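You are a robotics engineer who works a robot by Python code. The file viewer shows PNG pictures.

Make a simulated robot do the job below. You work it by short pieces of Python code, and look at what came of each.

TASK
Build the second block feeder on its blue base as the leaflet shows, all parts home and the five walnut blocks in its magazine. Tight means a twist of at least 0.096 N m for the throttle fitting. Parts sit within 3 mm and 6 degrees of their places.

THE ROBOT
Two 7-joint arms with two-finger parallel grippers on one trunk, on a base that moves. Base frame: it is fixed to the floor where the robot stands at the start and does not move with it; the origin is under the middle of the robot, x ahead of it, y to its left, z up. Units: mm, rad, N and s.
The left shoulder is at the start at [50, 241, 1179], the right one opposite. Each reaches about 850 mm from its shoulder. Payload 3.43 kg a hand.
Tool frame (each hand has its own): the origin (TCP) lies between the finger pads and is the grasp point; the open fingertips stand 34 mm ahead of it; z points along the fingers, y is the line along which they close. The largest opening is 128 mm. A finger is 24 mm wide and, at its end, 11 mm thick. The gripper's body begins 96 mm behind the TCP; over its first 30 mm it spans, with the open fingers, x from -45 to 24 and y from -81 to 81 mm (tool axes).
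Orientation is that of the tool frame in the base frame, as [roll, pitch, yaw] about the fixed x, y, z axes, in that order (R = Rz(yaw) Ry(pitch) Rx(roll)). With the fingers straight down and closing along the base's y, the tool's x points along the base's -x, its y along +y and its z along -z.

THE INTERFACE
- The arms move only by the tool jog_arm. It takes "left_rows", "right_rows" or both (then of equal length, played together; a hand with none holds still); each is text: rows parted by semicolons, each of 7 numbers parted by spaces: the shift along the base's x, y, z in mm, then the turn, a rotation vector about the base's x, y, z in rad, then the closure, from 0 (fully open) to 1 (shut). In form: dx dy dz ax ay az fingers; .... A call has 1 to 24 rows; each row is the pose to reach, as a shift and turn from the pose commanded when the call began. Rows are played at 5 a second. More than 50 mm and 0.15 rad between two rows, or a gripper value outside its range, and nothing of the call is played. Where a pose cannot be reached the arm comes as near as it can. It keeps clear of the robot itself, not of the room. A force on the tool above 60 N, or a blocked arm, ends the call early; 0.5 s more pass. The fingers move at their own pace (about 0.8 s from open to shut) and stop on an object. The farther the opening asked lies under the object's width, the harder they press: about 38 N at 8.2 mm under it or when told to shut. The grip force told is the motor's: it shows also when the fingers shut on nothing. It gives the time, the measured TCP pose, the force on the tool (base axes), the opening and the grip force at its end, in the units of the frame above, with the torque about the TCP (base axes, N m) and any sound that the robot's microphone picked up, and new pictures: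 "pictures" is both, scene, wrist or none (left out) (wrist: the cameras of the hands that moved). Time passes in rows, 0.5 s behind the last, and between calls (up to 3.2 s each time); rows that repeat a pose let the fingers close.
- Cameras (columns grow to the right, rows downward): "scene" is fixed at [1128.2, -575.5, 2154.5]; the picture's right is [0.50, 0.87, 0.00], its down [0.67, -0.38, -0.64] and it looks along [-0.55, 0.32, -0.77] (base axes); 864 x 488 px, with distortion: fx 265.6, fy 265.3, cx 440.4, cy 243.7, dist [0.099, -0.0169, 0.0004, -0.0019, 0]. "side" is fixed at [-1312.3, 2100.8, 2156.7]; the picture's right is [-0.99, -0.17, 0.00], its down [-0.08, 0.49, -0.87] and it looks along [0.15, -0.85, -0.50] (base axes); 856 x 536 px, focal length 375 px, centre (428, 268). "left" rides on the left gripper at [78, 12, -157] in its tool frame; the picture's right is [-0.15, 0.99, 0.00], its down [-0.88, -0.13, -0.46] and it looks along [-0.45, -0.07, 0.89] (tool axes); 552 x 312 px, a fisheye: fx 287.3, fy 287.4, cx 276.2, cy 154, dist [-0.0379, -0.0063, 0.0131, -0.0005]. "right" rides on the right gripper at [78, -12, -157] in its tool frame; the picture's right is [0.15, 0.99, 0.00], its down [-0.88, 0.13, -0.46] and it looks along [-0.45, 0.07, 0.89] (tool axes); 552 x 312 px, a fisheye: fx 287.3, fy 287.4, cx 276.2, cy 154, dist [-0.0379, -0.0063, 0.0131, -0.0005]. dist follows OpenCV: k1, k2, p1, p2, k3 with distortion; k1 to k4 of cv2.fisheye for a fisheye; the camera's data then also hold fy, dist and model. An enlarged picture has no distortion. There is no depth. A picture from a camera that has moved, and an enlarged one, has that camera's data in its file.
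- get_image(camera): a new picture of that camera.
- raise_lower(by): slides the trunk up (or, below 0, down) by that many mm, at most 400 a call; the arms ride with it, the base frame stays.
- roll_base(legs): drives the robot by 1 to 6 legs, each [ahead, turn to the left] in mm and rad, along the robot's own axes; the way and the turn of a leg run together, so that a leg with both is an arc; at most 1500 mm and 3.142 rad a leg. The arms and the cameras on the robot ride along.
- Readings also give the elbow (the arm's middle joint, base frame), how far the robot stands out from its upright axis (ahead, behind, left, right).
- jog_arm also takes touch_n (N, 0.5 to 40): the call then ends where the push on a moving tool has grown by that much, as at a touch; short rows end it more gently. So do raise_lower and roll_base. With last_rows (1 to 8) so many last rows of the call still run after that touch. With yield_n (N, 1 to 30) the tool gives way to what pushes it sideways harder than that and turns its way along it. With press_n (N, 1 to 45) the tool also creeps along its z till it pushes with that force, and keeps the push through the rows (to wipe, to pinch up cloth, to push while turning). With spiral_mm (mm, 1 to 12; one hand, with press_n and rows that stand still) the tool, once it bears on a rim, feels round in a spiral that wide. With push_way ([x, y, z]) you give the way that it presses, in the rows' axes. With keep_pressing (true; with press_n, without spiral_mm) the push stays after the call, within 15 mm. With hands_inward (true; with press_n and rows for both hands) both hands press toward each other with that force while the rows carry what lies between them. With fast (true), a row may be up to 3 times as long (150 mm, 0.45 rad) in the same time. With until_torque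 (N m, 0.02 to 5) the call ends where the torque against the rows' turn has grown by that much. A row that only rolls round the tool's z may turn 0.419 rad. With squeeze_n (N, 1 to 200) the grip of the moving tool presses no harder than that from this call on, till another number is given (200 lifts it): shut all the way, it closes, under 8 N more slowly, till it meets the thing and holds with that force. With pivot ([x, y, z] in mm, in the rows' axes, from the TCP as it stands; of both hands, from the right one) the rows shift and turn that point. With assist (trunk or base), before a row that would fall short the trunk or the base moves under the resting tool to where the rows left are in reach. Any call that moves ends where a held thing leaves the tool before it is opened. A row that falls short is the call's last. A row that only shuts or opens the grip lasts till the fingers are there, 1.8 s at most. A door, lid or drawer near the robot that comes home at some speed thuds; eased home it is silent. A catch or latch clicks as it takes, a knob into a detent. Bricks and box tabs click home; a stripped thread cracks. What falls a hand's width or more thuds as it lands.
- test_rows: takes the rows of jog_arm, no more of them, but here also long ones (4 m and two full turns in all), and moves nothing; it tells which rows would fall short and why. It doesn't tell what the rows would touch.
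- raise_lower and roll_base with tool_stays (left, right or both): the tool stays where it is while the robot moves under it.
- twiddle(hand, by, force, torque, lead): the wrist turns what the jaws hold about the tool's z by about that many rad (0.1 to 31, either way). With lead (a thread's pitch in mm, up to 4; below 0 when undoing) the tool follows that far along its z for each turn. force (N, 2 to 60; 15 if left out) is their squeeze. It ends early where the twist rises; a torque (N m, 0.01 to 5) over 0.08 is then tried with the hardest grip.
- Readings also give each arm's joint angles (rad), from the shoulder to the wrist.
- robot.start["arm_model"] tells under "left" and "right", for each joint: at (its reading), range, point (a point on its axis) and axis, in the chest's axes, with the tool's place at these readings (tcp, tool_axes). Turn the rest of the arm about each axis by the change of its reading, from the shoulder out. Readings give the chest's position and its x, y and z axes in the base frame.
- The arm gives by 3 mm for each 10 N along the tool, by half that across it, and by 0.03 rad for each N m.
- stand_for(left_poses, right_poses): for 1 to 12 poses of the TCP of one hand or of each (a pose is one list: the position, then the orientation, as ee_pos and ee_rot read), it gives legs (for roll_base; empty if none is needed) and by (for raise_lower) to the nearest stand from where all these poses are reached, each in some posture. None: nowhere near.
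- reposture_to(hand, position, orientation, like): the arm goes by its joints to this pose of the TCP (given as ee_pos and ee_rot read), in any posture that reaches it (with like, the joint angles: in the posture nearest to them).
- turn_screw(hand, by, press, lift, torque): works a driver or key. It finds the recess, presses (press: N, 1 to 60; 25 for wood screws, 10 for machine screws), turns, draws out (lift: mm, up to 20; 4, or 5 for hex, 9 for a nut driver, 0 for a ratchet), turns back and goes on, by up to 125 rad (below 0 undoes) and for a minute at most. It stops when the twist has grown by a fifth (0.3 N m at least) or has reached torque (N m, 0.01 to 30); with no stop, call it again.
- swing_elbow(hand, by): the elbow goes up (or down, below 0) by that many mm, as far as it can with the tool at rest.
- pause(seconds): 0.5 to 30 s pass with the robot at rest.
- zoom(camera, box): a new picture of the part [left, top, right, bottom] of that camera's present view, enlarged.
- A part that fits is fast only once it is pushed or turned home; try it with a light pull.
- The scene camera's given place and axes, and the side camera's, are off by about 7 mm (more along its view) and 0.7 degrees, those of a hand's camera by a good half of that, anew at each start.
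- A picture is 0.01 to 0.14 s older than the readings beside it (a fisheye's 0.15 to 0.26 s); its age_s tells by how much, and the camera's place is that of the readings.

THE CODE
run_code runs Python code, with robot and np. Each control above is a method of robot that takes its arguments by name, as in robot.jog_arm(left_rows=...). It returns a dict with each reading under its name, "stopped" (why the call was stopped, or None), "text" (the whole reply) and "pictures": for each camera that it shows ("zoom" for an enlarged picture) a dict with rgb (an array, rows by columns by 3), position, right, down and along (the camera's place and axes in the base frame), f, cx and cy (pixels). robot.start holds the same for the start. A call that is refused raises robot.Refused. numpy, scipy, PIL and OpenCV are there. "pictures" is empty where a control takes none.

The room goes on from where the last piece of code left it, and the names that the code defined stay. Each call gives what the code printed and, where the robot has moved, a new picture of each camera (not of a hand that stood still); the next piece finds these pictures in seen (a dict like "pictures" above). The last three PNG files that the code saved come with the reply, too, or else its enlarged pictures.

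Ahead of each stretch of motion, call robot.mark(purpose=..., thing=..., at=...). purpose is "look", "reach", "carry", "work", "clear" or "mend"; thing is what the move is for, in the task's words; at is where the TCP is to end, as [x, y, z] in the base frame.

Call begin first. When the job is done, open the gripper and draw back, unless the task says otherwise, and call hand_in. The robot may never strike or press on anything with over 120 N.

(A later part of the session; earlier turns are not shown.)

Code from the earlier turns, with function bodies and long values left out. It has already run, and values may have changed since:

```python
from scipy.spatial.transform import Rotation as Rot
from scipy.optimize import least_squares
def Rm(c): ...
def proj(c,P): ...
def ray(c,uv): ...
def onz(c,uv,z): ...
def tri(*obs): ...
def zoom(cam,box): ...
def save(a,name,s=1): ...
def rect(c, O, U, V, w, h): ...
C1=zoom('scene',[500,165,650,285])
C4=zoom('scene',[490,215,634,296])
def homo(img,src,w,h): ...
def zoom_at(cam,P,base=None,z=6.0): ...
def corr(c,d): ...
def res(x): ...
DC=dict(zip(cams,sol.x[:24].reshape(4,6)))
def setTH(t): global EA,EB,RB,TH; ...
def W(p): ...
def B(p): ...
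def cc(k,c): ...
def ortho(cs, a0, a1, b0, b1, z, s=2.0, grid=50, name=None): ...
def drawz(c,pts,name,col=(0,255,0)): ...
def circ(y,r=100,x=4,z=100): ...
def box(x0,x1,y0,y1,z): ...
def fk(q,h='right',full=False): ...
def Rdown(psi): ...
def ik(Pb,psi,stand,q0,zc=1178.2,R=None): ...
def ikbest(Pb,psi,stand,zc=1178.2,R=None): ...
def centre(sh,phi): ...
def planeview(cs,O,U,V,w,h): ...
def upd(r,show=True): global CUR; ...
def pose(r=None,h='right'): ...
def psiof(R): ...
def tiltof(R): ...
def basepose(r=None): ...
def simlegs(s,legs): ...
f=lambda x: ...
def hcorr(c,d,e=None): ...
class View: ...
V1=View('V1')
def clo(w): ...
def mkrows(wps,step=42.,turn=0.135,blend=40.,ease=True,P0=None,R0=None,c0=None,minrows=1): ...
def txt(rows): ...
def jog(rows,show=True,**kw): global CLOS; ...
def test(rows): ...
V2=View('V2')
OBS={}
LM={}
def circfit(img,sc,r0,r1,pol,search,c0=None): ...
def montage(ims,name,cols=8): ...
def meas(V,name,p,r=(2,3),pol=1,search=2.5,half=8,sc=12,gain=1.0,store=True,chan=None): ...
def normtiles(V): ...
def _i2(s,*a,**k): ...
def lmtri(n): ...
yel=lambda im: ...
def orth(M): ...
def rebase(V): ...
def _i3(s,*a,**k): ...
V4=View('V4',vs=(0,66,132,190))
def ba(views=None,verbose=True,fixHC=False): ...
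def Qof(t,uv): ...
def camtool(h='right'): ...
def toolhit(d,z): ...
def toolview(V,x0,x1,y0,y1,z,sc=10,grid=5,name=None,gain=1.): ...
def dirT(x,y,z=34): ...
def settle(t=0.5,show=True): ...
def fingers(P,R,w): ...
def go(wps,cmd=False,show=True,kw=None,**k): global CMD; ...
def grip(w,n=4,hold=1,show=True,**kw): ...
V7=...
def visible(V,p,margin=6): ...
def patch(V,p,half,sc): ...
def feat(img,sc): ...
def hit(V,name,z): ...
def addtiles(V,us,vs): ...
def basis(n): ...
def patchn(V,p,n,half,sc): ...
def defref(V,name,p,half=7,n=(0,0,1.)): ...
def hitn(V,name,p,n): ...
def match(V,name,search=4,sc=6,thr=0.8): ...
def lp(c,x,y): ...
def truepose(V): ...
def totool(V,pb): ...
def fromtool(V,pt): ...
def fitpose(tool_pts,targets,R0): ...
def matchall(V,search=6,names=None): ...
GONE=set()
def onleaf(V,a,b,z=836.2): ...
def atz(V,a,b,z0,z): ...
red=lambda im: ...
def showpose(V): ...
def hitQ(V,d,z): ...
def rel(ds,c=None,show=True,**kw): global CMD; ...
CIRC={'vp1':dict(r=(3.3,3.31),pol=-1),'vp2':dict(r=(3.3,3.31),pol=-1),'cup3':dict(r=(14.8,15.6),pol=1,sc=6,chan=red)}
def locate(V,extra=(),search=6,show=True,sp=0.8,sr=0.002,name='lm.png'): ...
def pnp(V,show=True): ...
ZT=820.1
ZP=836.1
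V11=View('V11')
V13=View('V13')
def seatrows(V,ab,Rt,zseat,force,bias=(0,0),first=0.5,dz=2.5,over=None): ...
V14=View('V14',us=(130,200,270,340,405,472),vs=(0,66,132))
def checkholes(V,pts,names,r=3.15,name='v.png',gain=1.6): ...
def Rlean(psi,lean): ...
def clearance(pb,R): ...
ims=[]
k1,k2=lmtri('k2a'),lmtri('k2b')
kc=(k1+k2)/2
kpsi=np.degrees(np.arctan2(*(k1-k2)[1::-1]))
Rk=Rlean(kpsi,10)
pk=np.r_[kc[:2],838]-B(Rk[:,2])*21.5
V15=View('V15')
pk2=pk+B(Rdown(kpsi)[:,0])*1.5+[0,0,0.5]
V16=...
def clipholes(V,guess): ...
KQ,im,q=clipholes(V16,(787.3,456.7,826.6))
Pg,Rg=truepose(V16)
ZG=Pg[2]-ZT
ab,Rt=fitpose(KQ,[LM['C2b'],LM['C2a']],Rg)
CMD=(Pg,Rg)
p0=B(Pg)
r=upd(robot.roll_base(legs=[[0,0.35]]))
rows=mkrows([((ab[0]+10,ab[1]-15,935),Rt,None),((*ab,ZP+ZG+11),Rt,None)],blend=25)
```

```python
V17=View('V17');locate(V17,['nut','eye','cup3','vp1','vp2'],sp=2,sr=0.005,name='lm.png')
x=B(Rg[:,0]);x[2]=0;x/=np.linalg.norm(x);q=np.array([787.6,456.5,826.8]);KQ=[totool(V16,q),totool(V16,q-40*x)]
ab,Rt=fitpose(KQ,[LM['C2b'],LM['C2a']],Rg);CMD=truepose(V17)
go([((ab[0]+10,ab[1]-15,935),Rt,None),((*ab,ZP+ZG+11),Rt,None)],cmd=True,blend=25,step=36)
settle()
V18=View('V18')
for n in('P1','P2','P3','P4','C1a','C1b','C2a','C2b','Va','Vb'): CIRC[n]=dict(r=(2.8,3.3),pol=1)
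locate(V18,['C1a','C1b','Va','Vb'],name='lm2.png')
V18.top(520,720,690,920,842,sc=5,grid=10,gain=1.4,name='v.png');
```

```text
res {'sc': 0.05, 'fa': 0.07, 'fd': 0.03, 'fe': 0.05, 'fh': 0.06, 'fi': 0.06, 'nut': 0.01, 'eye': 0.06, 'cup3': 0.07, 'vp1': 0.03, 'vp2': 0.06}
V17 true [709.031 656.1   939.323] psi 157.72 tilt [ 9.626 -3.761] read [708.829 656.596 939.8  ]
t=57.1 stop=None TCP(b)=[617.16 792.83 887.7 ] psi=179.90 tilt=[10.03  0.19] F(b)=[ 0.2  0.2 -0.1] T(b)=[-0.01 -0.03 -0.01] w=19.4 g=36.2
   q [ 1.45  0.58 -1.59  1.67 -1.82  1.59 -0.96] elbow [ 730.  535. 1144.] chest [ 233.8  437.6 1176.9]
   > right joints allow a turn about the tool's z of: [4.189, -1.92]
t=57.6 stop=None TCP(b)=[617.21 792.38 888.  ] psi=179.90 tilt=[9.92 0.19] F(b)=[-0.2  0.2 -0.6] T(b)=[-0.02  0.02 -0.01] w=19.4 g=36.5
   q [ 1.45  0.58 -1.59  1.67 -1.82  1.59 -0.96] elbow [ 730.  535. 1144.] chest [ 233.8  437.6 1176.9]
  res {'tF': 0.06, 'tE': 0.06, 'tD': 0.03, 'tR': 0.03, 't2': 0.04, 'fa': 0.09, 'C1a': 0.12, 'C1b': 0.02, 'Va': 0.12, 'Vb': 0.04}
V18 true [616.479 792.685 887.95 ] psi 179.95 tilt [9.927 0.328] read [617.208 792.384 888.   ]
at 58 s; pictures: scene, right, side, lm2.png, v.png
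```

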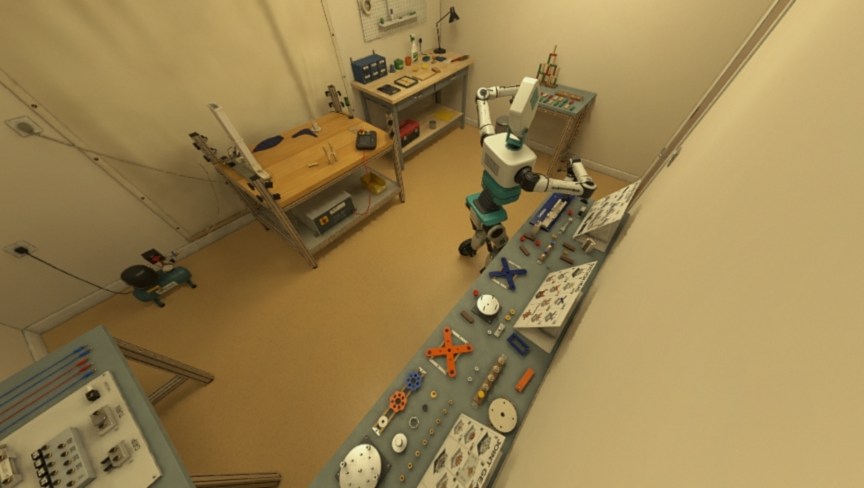

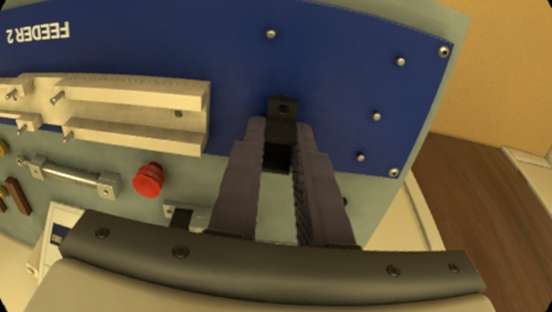

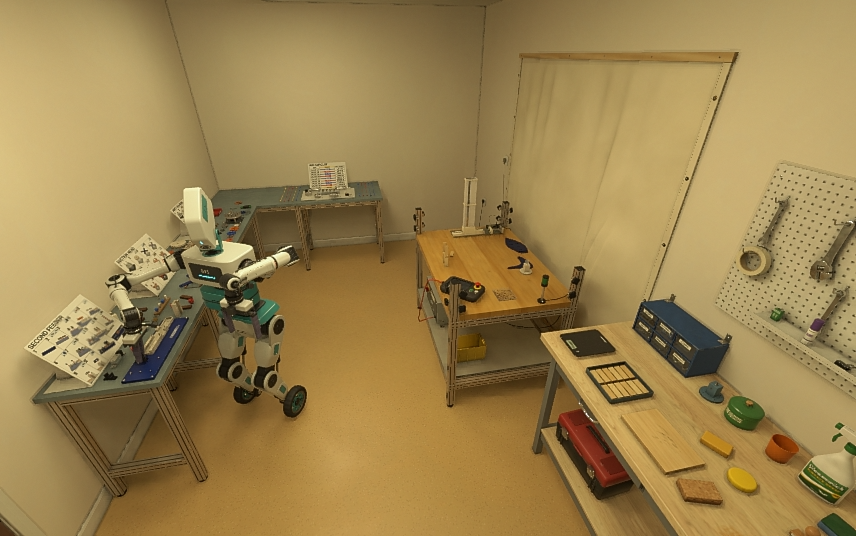

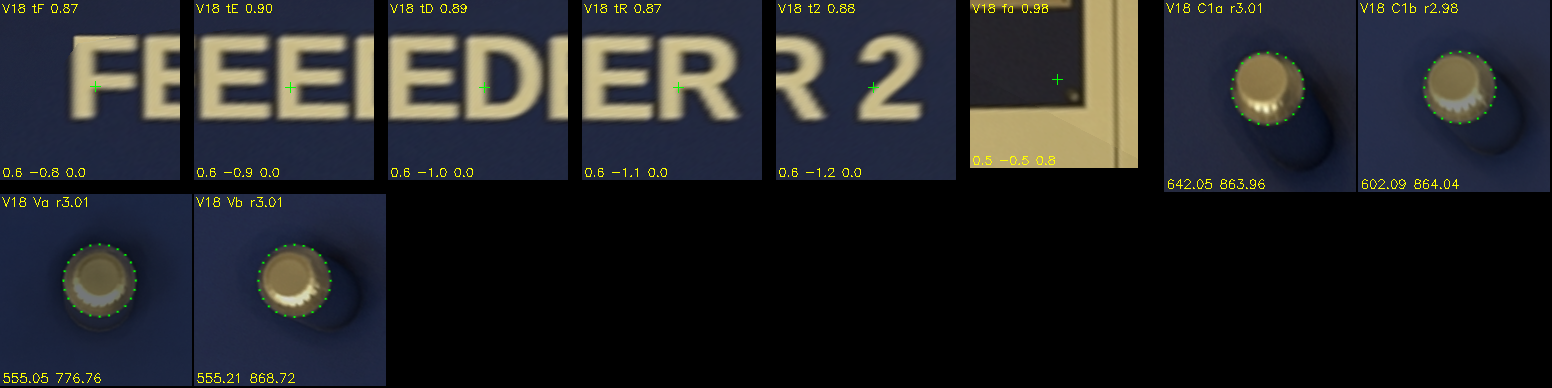

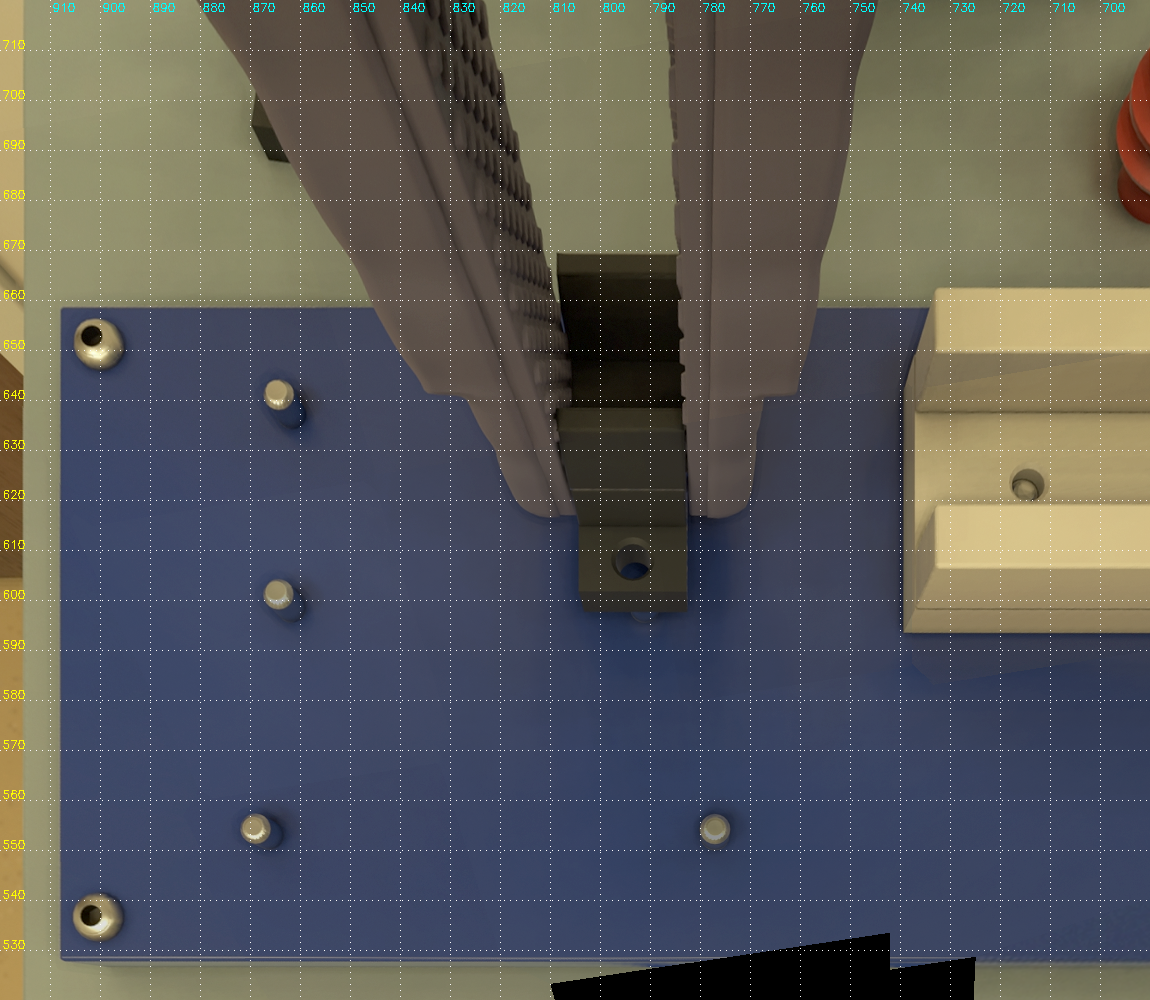

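```python
robot.mark(purpose='work',thing='press the first black clip home',at=list(W([*ab,ZP+ZG])))
r=jog(seatrows(V18,ab,Rt,ZP+ZG,20),touch_n=20)
V19=View('V19',us=(0,66,200,270,340,405),vs=(0,66,132))
locate(V19,['C1a','C1b','Va','Vb'],name=None);print('seat wanted',ZP+ZG)
checkholes(V19,KQ[:1],['C2b'],gain=2)
```

```text
correct [-0.1  -0.88] turn [-0.16 -0.01 -0.  ] to go 11.9
t=60.4 stop=stopped in row 11 (right hand): the force on the tool changed by as much as was asked; the commanded pose now lies on the row's line, as far along as the tool got TCP(b)=[616.72 791.39 874.8 ] psi=179.79 tilt=[10.31  0.11] F(b)=[1.8 0.8 2.1] T(b)=[ 0.09 -0.09  0.04] w=19.4 g=36.5
   q [ 1.43  0.57 -1.6   1.66 -1.84  1.58 -0.95] elbow [ 732.  535. 1139.] chest [ 233.7  437.5 1176.8]
   > right joints allow a turn about the tool's z of: [4.189, -2.094]
   > heard: snap
   > stopped in row 11 (right hand): the force on the tool changed by as much as was asked; the commanded pose now lies on the row's line, as far along as the tool got
  res {'tF': 0.03, 'tE': 0.06, 'tD': 0.0, 'tR': 0.03, 'fa': 0.12, 'tFb': 0.14, 'C1a': 0.09, 'C1b': 0.01, 'Va': 0.13, 'Vb': 0.01}
V19 true [616.669 791.973 875.821] psi 179.88 tilt [10.398  0.134] read [616.725 791.391 874.8  ]
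seat wanted 876.0698290702181
C2b hole [601.863 791.705 842.428] pin [601.295 791.514 841.762] off [0.569 0.191]
at 60 s; pictures: scene, right, side, v.png
```

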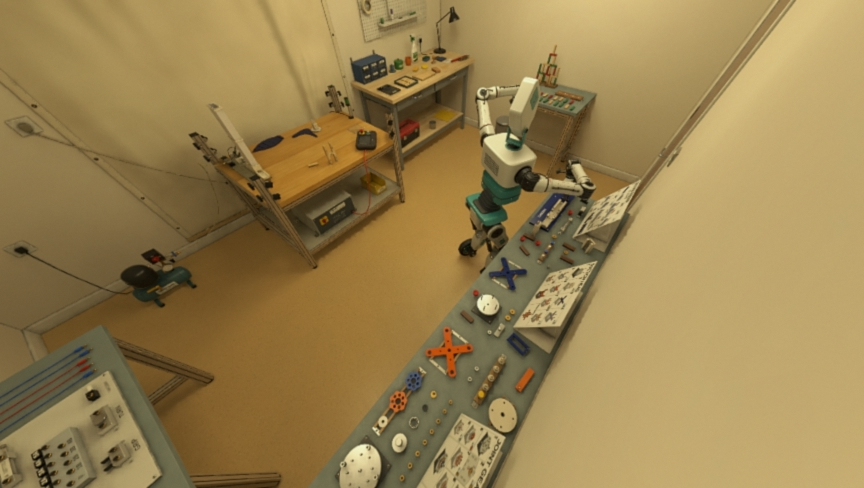

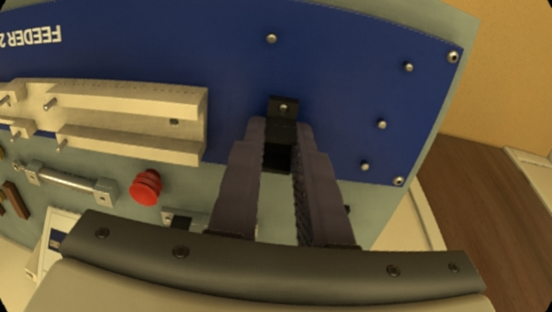

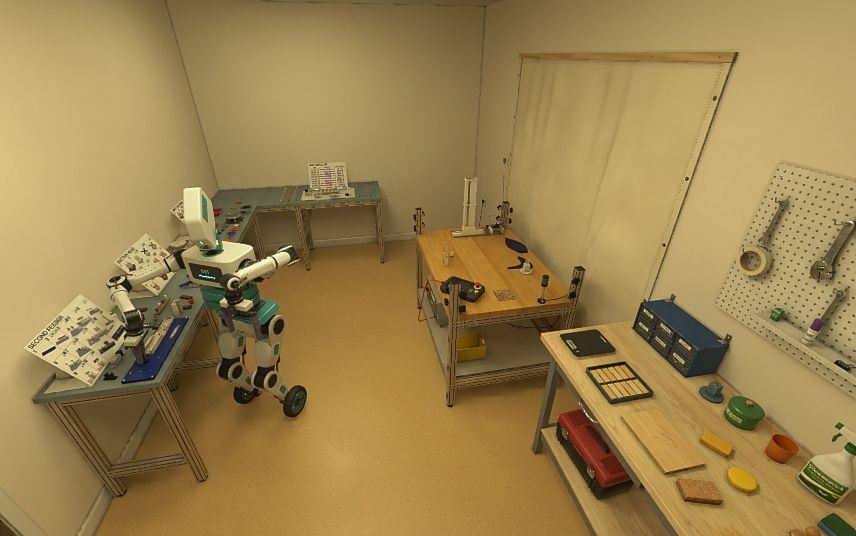

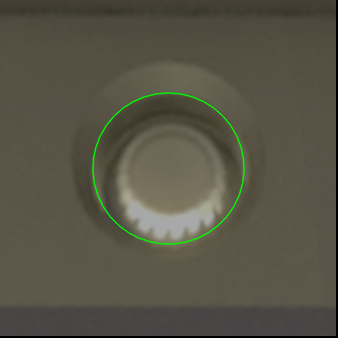

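```python
ims=[meas(V,'k1a',(713.6,866.6,827.3),r=(2.9,3.3),pol=-1,search=2,gain=2)[1] for V in(V1,V17)]
ims+=[V.top(695,775,830,900,828,sc=6,grid=10,gain=2) for V in(V1,V17)]
montage(ims,'v2.png',4);k1=lmtri('k1a');print(k1)
kpsi=172.;x=B(Rdown(kpsi)[:,0]);kc=k1-20*x;Rk=Rlean(kpsi,10);pk=np.r_[kc[:2],838]-B(Rk[:,2])*21.5;print(pk,clearance(pk,Rk))
CMD=truepose(V19);p0=B(CMD[0])
robot.mark(purpose='clear',thing='first black clip',at=list(W([p0[0],p0[1],920])))
grip(32,n=1,hold=0,show=False)
robot.mark(purpose='reach',thing='second black cylinder clip',at=list(W(pk)))
go([((p0[0]-3,p0[1],932),None,32),((pk[0]-12,pk[1]-3,930),Rk,34),(pk+[-4,0,42],Rk,34)],cmd=True,blend=[25,18],step=36)
settle()
V20=View('V20',us=(0,66,130,200,270,340,405))
locate(V20,['C1a','C1b','vp1','vp2','cup3'])
V20.top(690,790,820,910,828,sc=8,grid=10,gain=1.8,name='v.png');
```

```text
[713.775 866.355 827.087]
[729.884 864.091 859.173] (87.4, 243.5)
t=63.2 stop=None TCP(b)=[726.07 863.2  900.2 ] psi=172.34 tilt=[ 9.47 -1.48] F(b)=[-0.1  0.   0.3] T(b)=[ 0.01  0.01 -0.01] w=36.4 g=0.0
   q [ 1.48  0.44 -1.56  1.06 -1.79  1.56 -1.3 ] elbow [ 706.  572. 1152.] chest [ 233.8  437.6 1176.9]
   > right joints allow a turn about the tool's z of: [4.363, -1.571]
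t=63.7 stop=None TCP(b)=[725.66 863.24 900.2 ] psi=172.45 tilt=[ 9.47 -1.46] F(b)=[-0.2  0.7 -0.1] T(b)=[0.   0.   0.01] w=33.4 g=0.0
   q [ 1.48  0.44 -1.56  1.06 -1.79  1.56 -1.3 ] elbow [ 706.  572. 1152.] chest [ 233.8  437.6 1176.9]
  res {'fa': 0.31, 'fb': 0.1, 'fc': 0.05, 'fd': 0.1, 'fe': 0.13, 'fg': 0.1, 'fh': 0.14, 'fi': 0.08, 'C1a': 0.45, 'C1b': 2.91, 'vp1': 0.24, 'vp2': 0.16, 'cup3': 0.1}
V20 true [725.066 863.08  900.618] psi 172.48 tilt [ 9.484 -1.531] read [725.663 863.244 900.2  ]
at 64 s; pictures: scene, right, side, v2.png, lm.png, v.png
```

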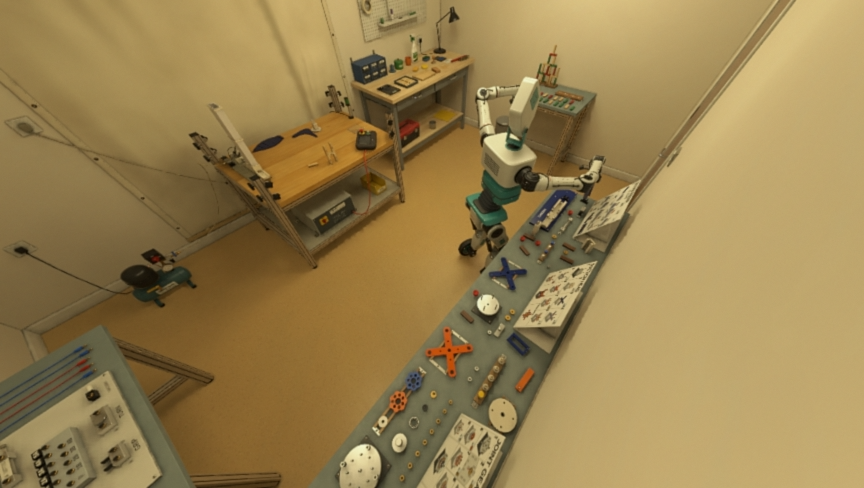

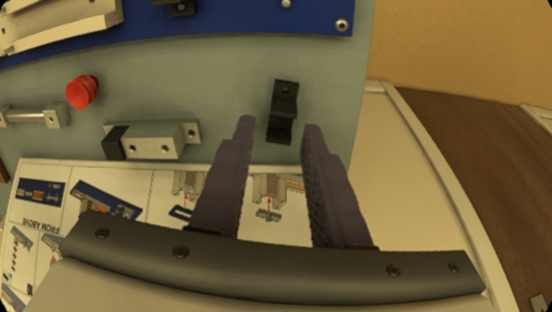

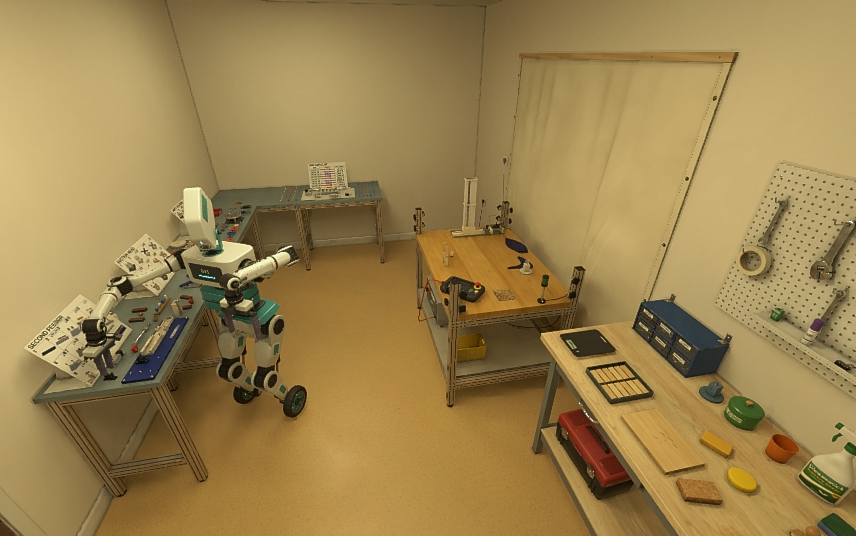

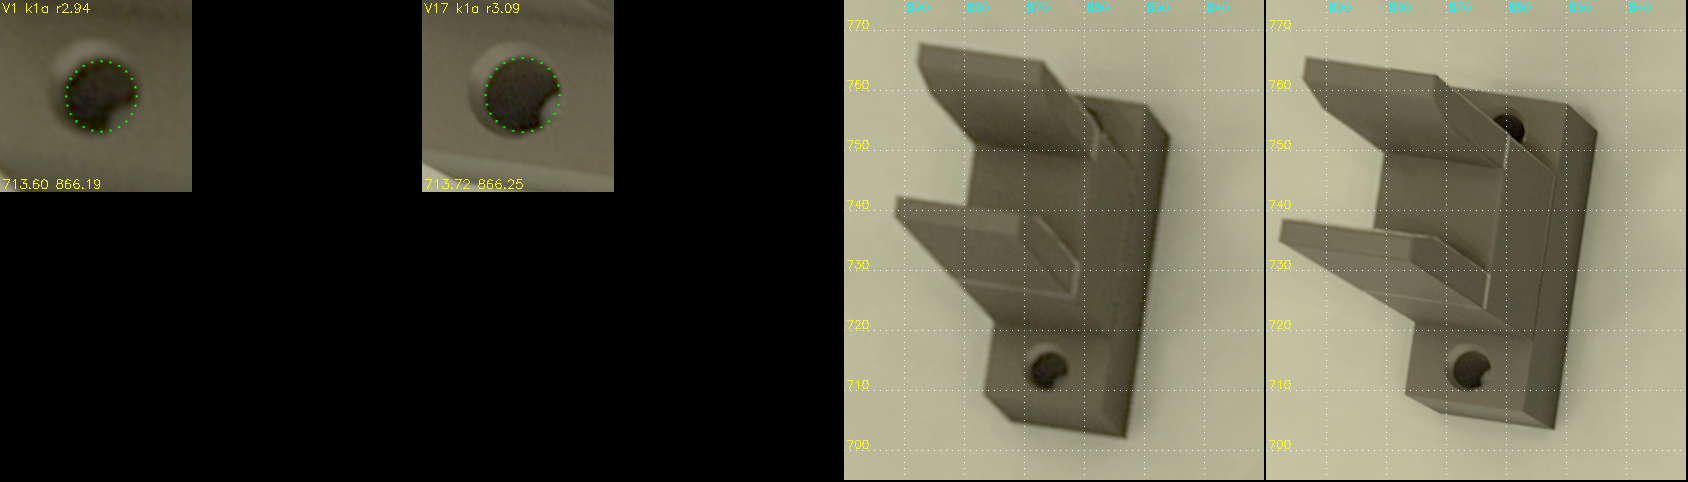

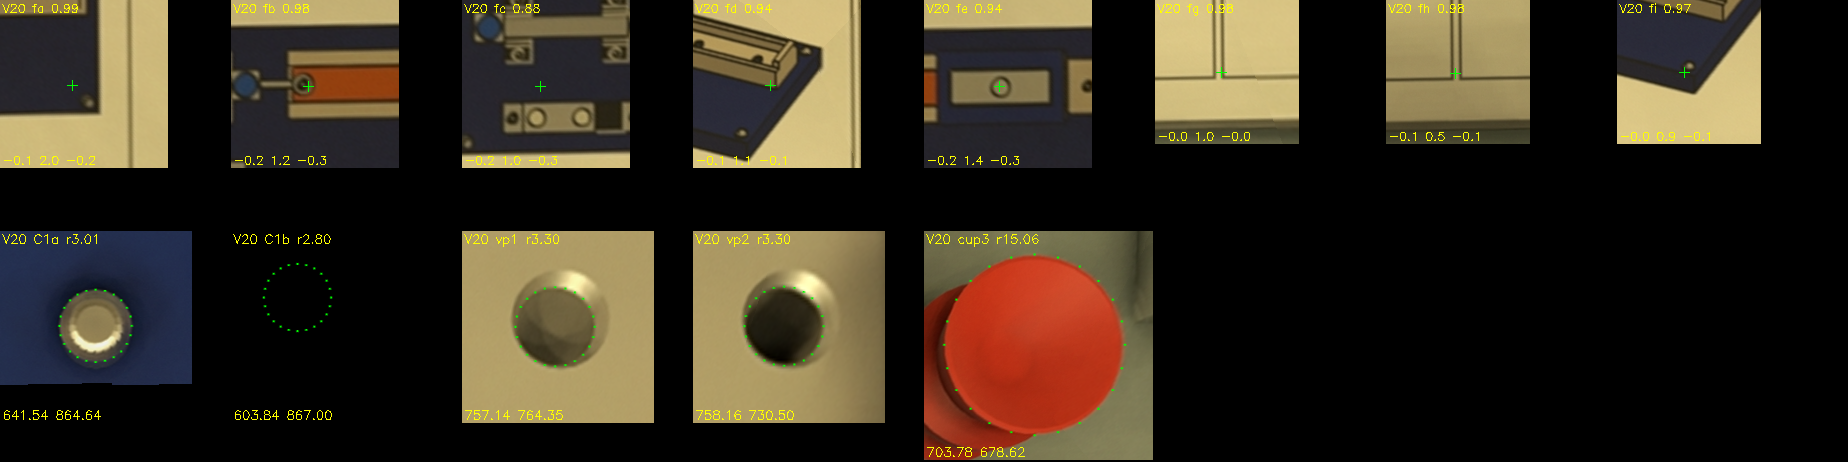

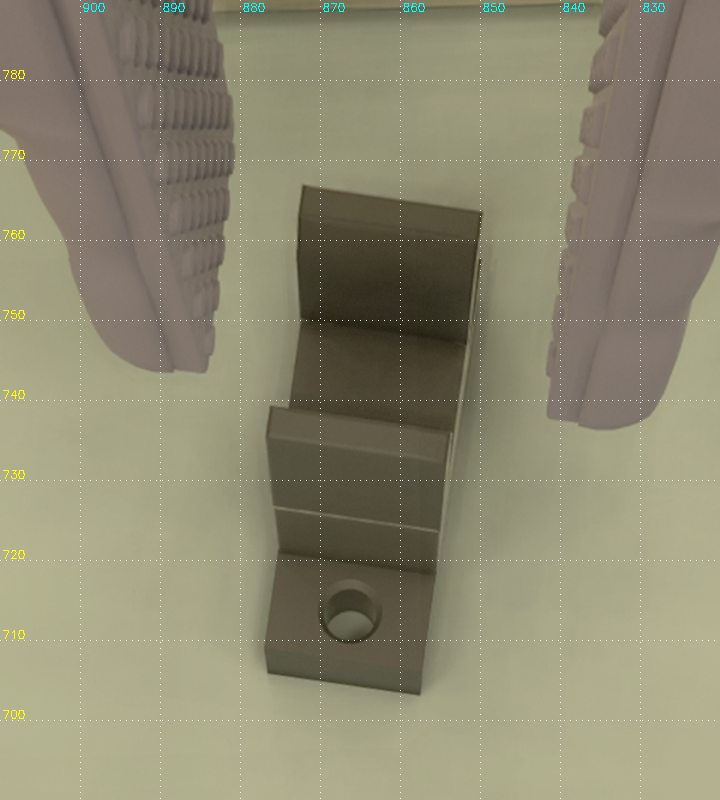

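```python
def locate(V,extra=(),search=6,show=True,sp=0.8,sr=0.002,name=None):
    ims=matchall(V,search)
    for n in extra:
        if n in GONE or not visible(V,LM[n],3): continue
        q,im=meas(V,n,LM[n],**{'search':2.5,**CIRC[n]});ims.append(im)
        rr=CIRC[n]['r'][1]
        if (patch(V,q,rr,3).sum(2)==0).mean()>0.01: OBS.pop((V.name,n),None)
    V.sp=sp;V.sr=sr
    for it in range(6):
        pnp(V,False);c=V.cam();bad={}
        for (v,n),d in list(OBS.items()):
            if v==V.name and n in LM: bad[n]=np.linalg.norm(np.cross(W(LM[n])-c['position'],d@Rm(c)))
        if not bad: break
        n=max(bad,key=bad.get)
        if bad[n]>0.4: OBS.pop((V.name,n));print('  dropped',n,round(bad[n],2))
        else: break
    pnp(V,show)
    if ims and name: montage(ims,name,8)
OBS.pop(('V20','C1b'),None);pnp(V20)
CMD=truepose(V20);Rk=Rlean(172.4,10)
r=go([(pk+[0,0,0.5],Rk,34)],cmd=True,step=12,kw=dict(touch_n=4))
if not r['stopped']:
    grip(8,n=2,hold=2)
    V21=View('V21',us=(0,66,130,200,270,340),vs=(0,66,132,190))
    locate(V21,['C1a','vp1','vp2','cup3'])
    p=fromtool(V21,KQ[0]);p[2]=828.1
    q,im=meas(V21,'K',p,r=(3.9,4.1),pol=0,search=2,sc=24,gain=2,store=False);print(p,q);save(im,'v.png',2)
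```

```text
res {'fa': 0.13, 'fb': 0.08, 'fc': 0.1, 'fd': 0.09, 'fe': 0.07, 'fg': 0.09, 'fh': 0.07, 'fi': 0.07, 'C1a': 0.06, 'vp1': 0.08, 'vp2': 0.07, 'cup3': 0.08}
V20 true [725.453 863.232 900.368] psi 172.40 tilt [ 9.477 -1.599] read [725.663 863.244 900.2  ]
t=65.7 stop=None TCP(b)=[730.31 863.94 862.  ] psi=172.34 tilt=[ 9.83 -1.36] F(b)=[-0.3 -0.7 -0.2] T(b)=[-0.02  0.03  0.03] w=33.4 g=0.1
   q [ 1.42  0.43 -1.58  1.02 -1.82  1.49 -1.31] elbow [ 702.  571. 1134.] chest [ 233.8  437.6 1176.9]
   > right joints allow a turn about the tool's z of: [4.363, -1.571]
t=67.0 stop=None TCP(b)=[730.28 863.85 862.1 ] psi=172.22 tilt=[ 9.68 -1.17] F(b)=[0.1 0.4 0.3] T(b)=[ 0.03 -0.03  0.  ] w=19.3 g=37.8
   q [ 1.42  0.43 -1.58  1.02 -1.82  1.48 -1.31] elbow [ 701.  571. 1136.] chest [ 233.7  437.6 1176.9]
   > right joints allow a turn about the tool's z of: [4.363, -1.571]
  res {'fb': 0.04, 'fc': 0.07, 'fd': 0.05, 'fe': 0.03, 'fg': 0.1, 'fh': 0.09, 'fi': 0.07, 'vp1': 0.06, 'vp2': 0.11, 'cup3': 0.1}
V21 true [729.367 864.02  861.541] psi 172.31 tilt [ 9.663 -1.171] read [730.277 863.848 862.1  ]
[714.265 865.746 828.1  ] [713.751 865.732 828.1  ]
at 67 s; pictures: scene, right, side, v.png
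```

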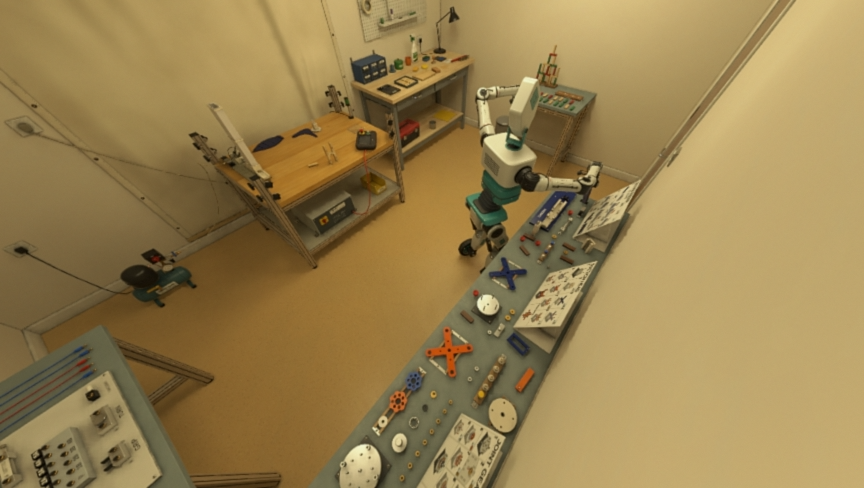

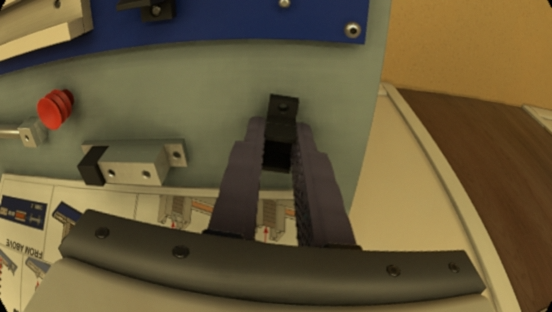

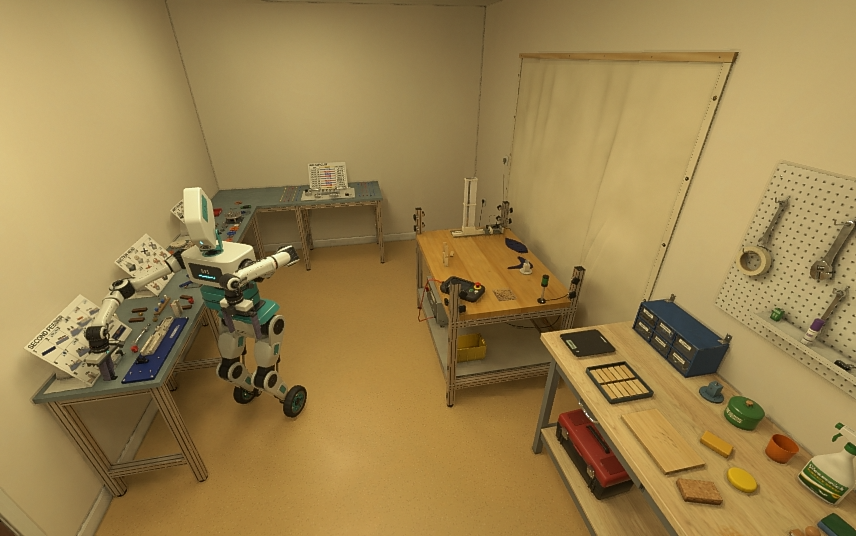

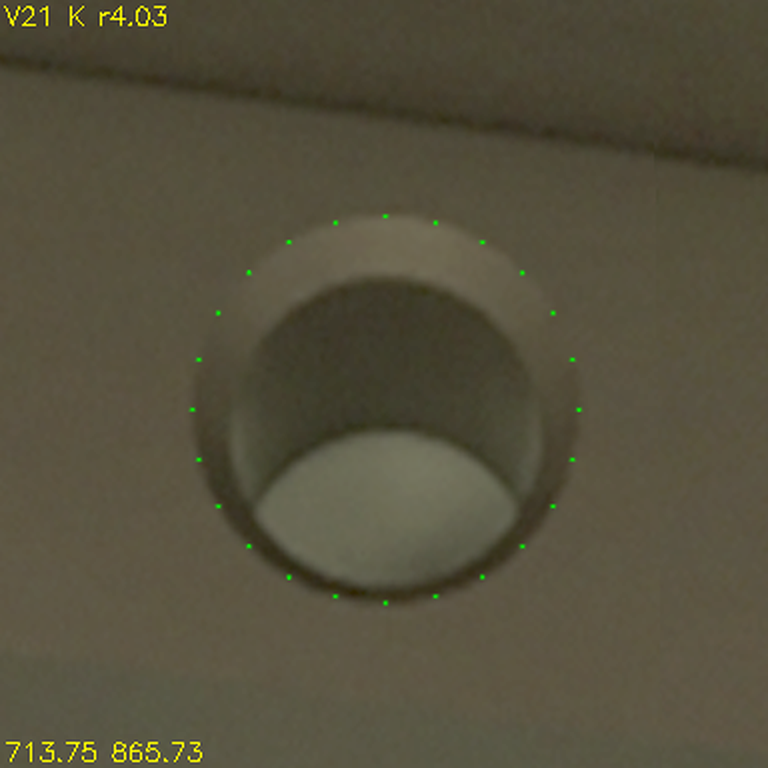

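```python
Pg,Rg=truepose(V21);ZG=Pg[2]-ZT;x=B(Rg[:,0]);x[2]=0;x/=np.linalg.norm(x);KQ=[totool(V21,q),totool(V21,q-40*x)]
ab,Rt=fitpose(KQ,[LM['C1b'],LM['C1a']],Rg);CMD=(Pg,Rg);p0=B(Pg)
robot.mark(purpose='carry',thing='second black clip onto its pins',at=list(W([*ab,ZP+ZG])))
go([((p0[0]-3,p0[1],908),None,None),((ab[0]+3,ab[1],912),Rt,None),((*ab,ZP+ZG+11),Rt,None)],cmd=True,blend=[28,16],step=32)
settle()
V22=View('V22',us=(0,66,130,200,270,340),vs=(0,66,132))
locate(V22,['Va','Vb','cup3'])
checkholes(V22,KQ[:1],['C1b'],r=4,gain=2)
```

```text
t=68.8 stop=None TCP(b)=[617.45 864.69 887.7 ] psi=179.84 tilt=[ 9.64 -0.06] F(b)=[-0.1 -0.4 -0.3] T(b)=[-0.02  0.02  0.02] w=19.3 g=38.1
   q [ 1.46  0.37 -1.57  1.3  -1.81  1.57 -1.12] elbow [ 689.  586. 1144.] chest [ 233.8  437.7 1176.9]
   > right joints allow a turn about the tool's z of: [4.189, -1.92]
t=69.3 stop=None TCP(b)=[617.75 864.36 887.8 ] psi=179.84 tilt=[9.64 0.01] F(b)=[ 0.6 -0.3 -0.1] T(b)=[0.   0.01 0.02] w=19.3 g=38.0
   q [ 1.46  0.37 -1.57  1.3  -1.81  1.57 -1.12] elbow [ 688.  583. 1143.] chest [ 233.8  437.6 1176.9]
  res {'tF': 0.03, 'fa': 0.1, 'fb': 0.07, 'fc': 0.11, 'fe': 0.04, 'fg': 0.15, 'Va': 0.07, 'Vb': 0.04, 'cup3': 0.14}
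V22 true [617.44  865.197 887.826] psi 179.87 tilt [9.607 0.064] read [617.755 864.363 887.8  ]
C1b hole [601.66  864.815 854.42 ] pin [601.34  864.5   841.751] off [0.319 0.316]
at 69 s; pictures: scene, right, side, v.png
```

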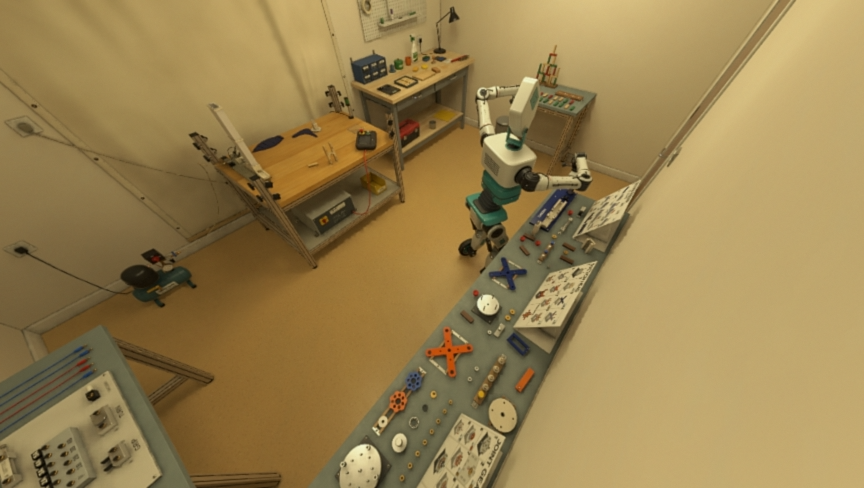

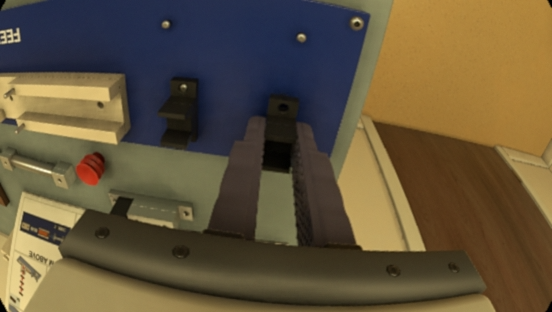

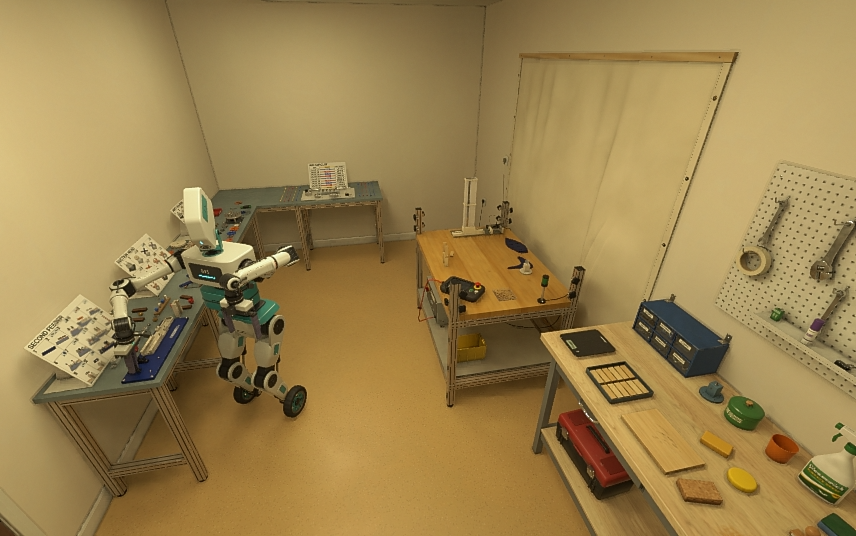

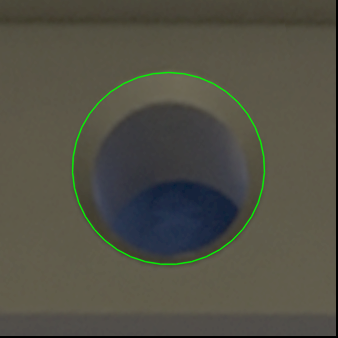

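```python
robot.mark(purpose='work',thing='press the second black clip home',at=list(W([*ab,ZP+ZG])))
r=jog(seatrows(V22,ab,Rt,ZP+ZG,20),touch_n=20)
V23=View('V23',us=(0,66,130,200,270,340),vs=(0,66,132))
locate(V23,['Va','Vb','cup3']);print('seat wanted',ZP+ZG)
checkholes(V23,KQ[:1],['C1b'],r=4,gain=2)
# refine the scene camera on the hand camera's landmarks, then look at the far parts
sobs=[('P1',C4,(345,58)),('P2',C4,(364,33)),('P3',C1,(353,201)),('P4',C1,(385,160)),('nut',C4,(399,128)),('nut2',C4,(465,221)),('spc',C4,(368,306)),('eye',C4,(429,110)),('cup3',C1,(422,191)),('w1a',C4,(312,42)),('w1b',C4,(299,62)),('tH1',C4,(585,258)),('tH2',C4,(562,289))]
def fs(d): return np.r_[np.concatenate([proj(corr(c,d),W(LM[n]+[0,0,0.7]))[0]-uv for n,c,uv in sobs])/0.7,d[:3]/7,d[3:]/0.009]
s=least_squares(fs,DC['scene'],x_scale=[1,1,1,.001,.001,.001],loss='soft_l1');print(s.x[:3],np.degrees(s.x[3:]),np.round(s.fun,1));DC['scene']=s.x
SC2=[cc('scene',zoom_at('scene',W([a,b,830]))) for a,b in[(650,-350),(800,-300),(900,-450)]]
ortho(SC2,520,1040,-680,-180,834,s=2.6,grid=20,name='m2.png');
```

```text
correct [-0.36 -0.28] turn [ 0.05 -0.13  0.24] to go 10.3
t=71.9 stop=stopped in row 10 (right hand): the force on the tool changed by as much as was asked; the commanded pose now lies on the row's line, as far along as the tool got TCP(b)=[617.44 865.23 877.3 ] psi=-179.75 tilt=[9.75 0.25] F(b)=[ 0.1 -0.3  3.9] T(b)=[0.   0.06 0.02] w=19.3 g=37.6
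   q [ 1.44  0.37 -1.58  1.3  -1.83  1.55 -1.12] elbow [ 691.  585. 1140.] chest [ 233.6  437.3 1176.7]
   > right joints allow a turn about the tool's z of: [4.363, -1.92]
   > heard: snap
   > stopped in row 10 (right hand): the force on the tool changed by as much as was asked; the commanded pose now lies on the row's line, as far along as the tool got
  res {'tF': 0.07, 'fa': 0.09, 'fe': 0.05, 'fg': 0.16, 'Va': 0.08, 'Vb': 0.04, 'cup3': 0.13}
V23 true [617.128 864.881 877.215] psi -179.73 tilt [9.829 0.278] read [617.442 865.23  877.3  ]
seat wanted 877.5411176204314
C1b hole [601.483 864.465 843.746] pin [601.34  864.5   841.751] off [ 0.143 -0.034]
[-1.748  4.151 -0.028] [-0.273 -0.29  -0.703] [-0.6  0.1 -0.5  0.   0.7  1.   0.1  0.5  0.   0.3  0.5 -0.2  0.4 -2.  -1.3 -0.3  2.  -1.8  2.6 -0.  -2.6  0.1 -4.1  0.7  1.3  0.2 -0.2  0.6 -0.  -0.5 -0.6
 -1.4]
at 72 s; pictures: scene, right, side, v.png, m2.png
```

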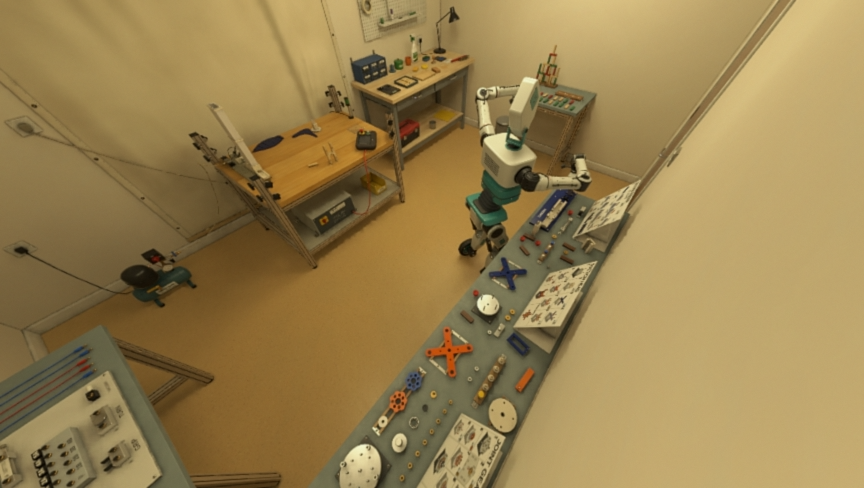

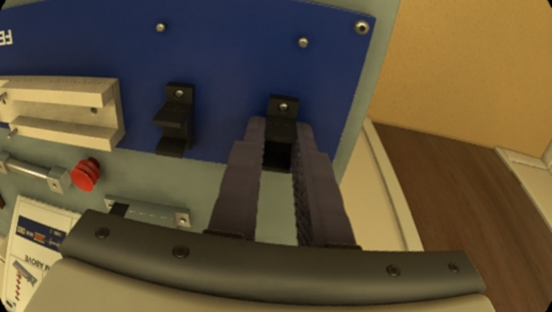

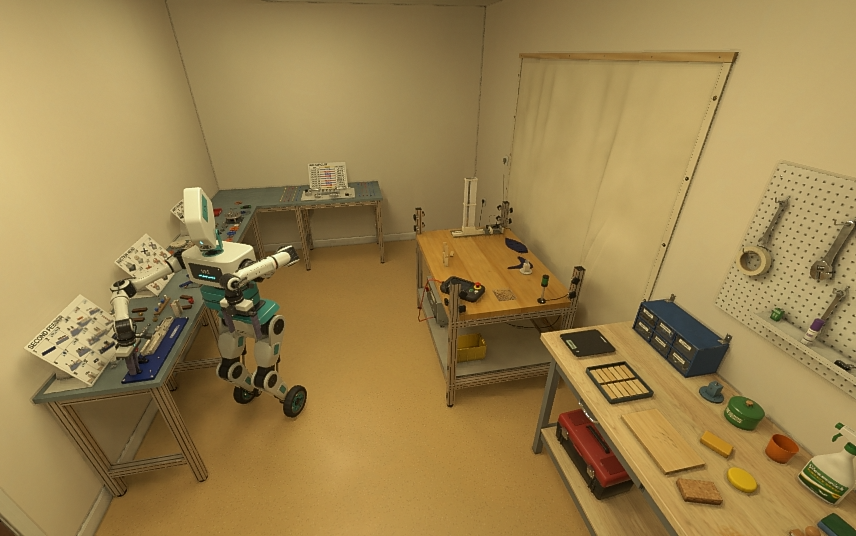

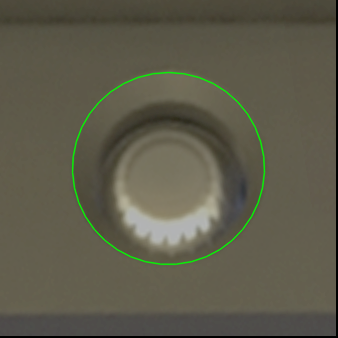

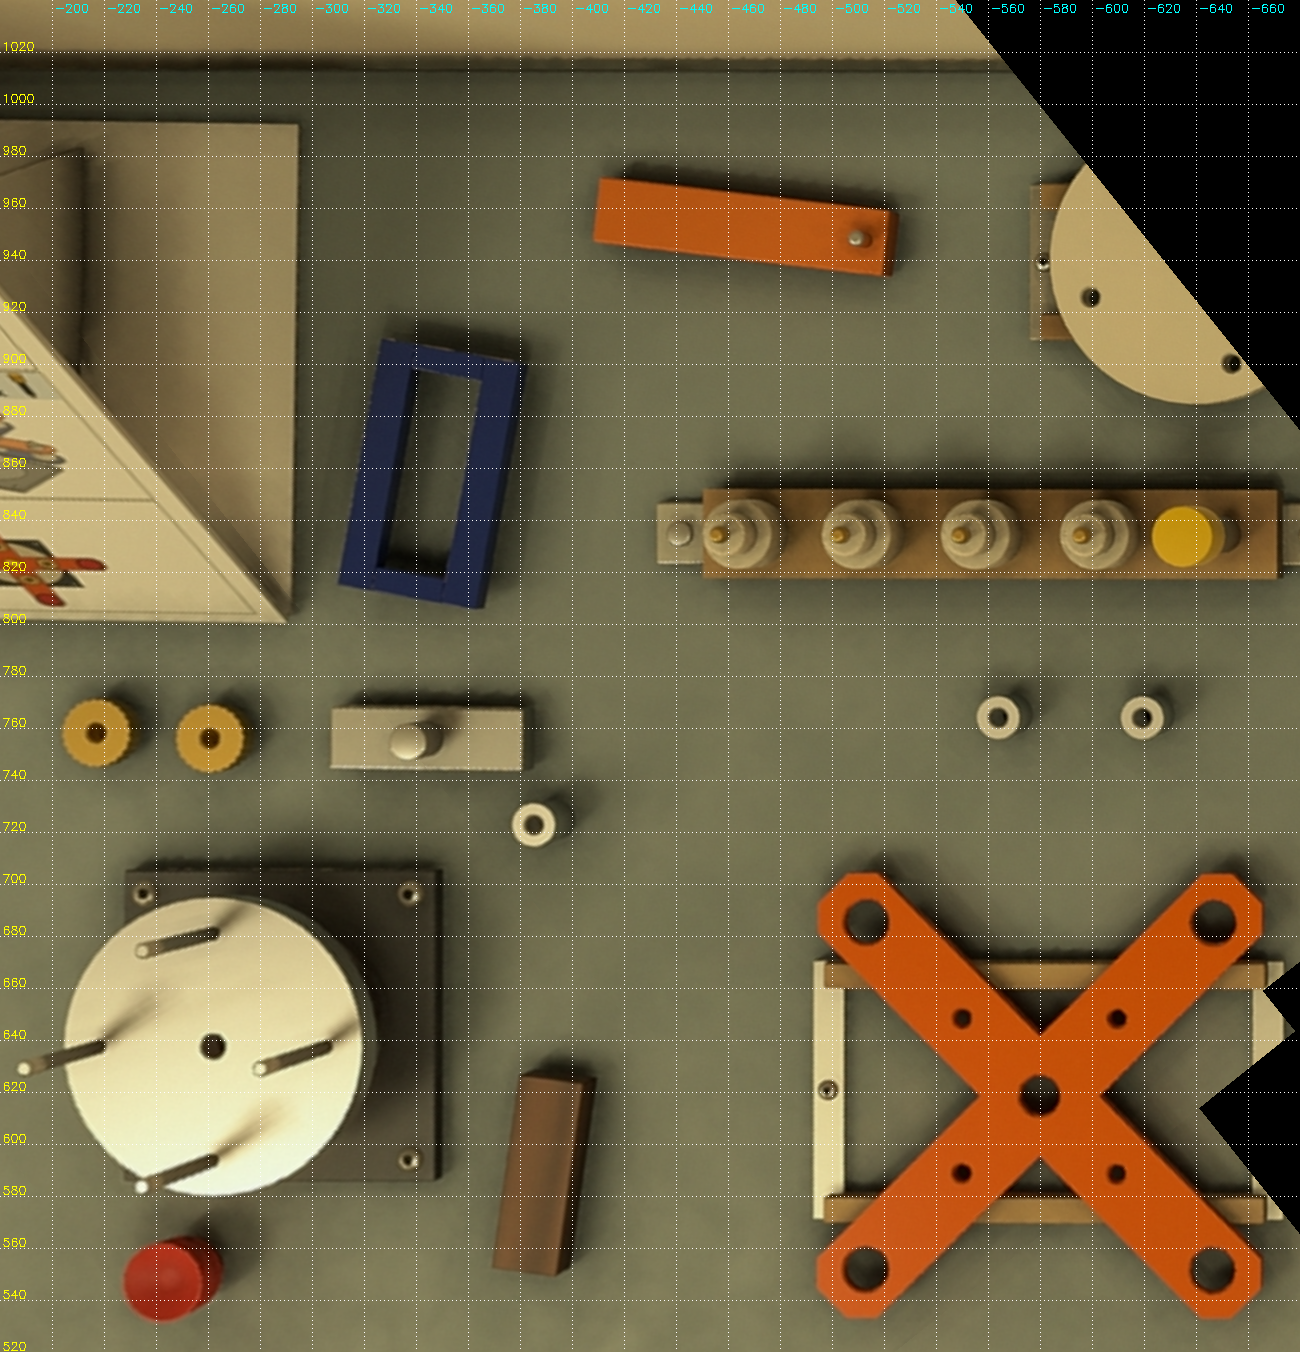

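```python
CMD=truepose(V23);p0=B(CMD[0])
robot.mark(purpose='clear',thing='second black clip',at=list(W([p0[0],p0[1],930])))
grip(32,n=1,hold=0,show=False)
PUSH=np.array([953,-464.5])
robot.mark(purpose='reach',thing='orange pusher',at=list(W([*PUSH,860])))
go([((p0[0]-5,p0[1],950),None,32),((740,545,1010),Rlean(155,4),128)],cmd=True,blend=[40])
s0=basepose();tgt=np.array([200,-470,90.]);f=lambda x:[[x[0],x[1]],[x[2],0]]
x=least_squares(lambda x:simlegs(s0,f(x))-tgt,[-150,.49,-750]).x;legs=[[float(a),float(b)] for a,b in f(x)];print(s0,legs)
r=upd(robot.roll_base(legs=legs));print(basepose())
Rp=Rlean(173.5,4)
test(mkrows([((880,-420,990),Rp,128),((945,-464,905),Rp,128),((950,-464,862),Rp,128)]))
```

```text
t=75.6 stop=None TCP(b)=[ 741.26  545.49 1010.  ] psi=154.97 tilt=[ 3.62 -1.73] F(b)=[ 0.4 -0.3 -0.1] T(b)=[-0.03  0.03  0.  ] w=128.2 g=0.0
   q [ 1.58  1.5  -1.33  2.16 -1.49  1.82 -0.96] elbow [ 759.  261. 1182.] chest [ 233.8  437.6 1176.9]
   > right joints allow a turn about the tool's z of: [3.84, -1.92]
(np.float64(235.7507120119978), np.float64(439.1517753417788), np.float64(62.03414047881423)) [[-149.4336678099976, 0.4880963267948966], [-765.581291918198, 0.0]]
t=81.3 stop=None TCP(b)=[ 601.6  -125.15 1009.8 ] psi=-176.09 tilt=[4.12 0.13] F(b)=[-0.4 -0.2  0. ] T(b)=[-0.   -0.03  0.01] w=128.2 g=0.0
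   q [ 1.58  1.5  -1.33  2.16 -1.49  1.82 -0.96] elbow [ 755. -362. 1183.] chest [ 209.7 -465.5 1176.4]
(np.float64(211.11678042449296), np.float64(-465.2257892928943), np.float64(90.79662179438155))
15 every row is in reach
at 81 s; pictures: scene, right, left, side
```

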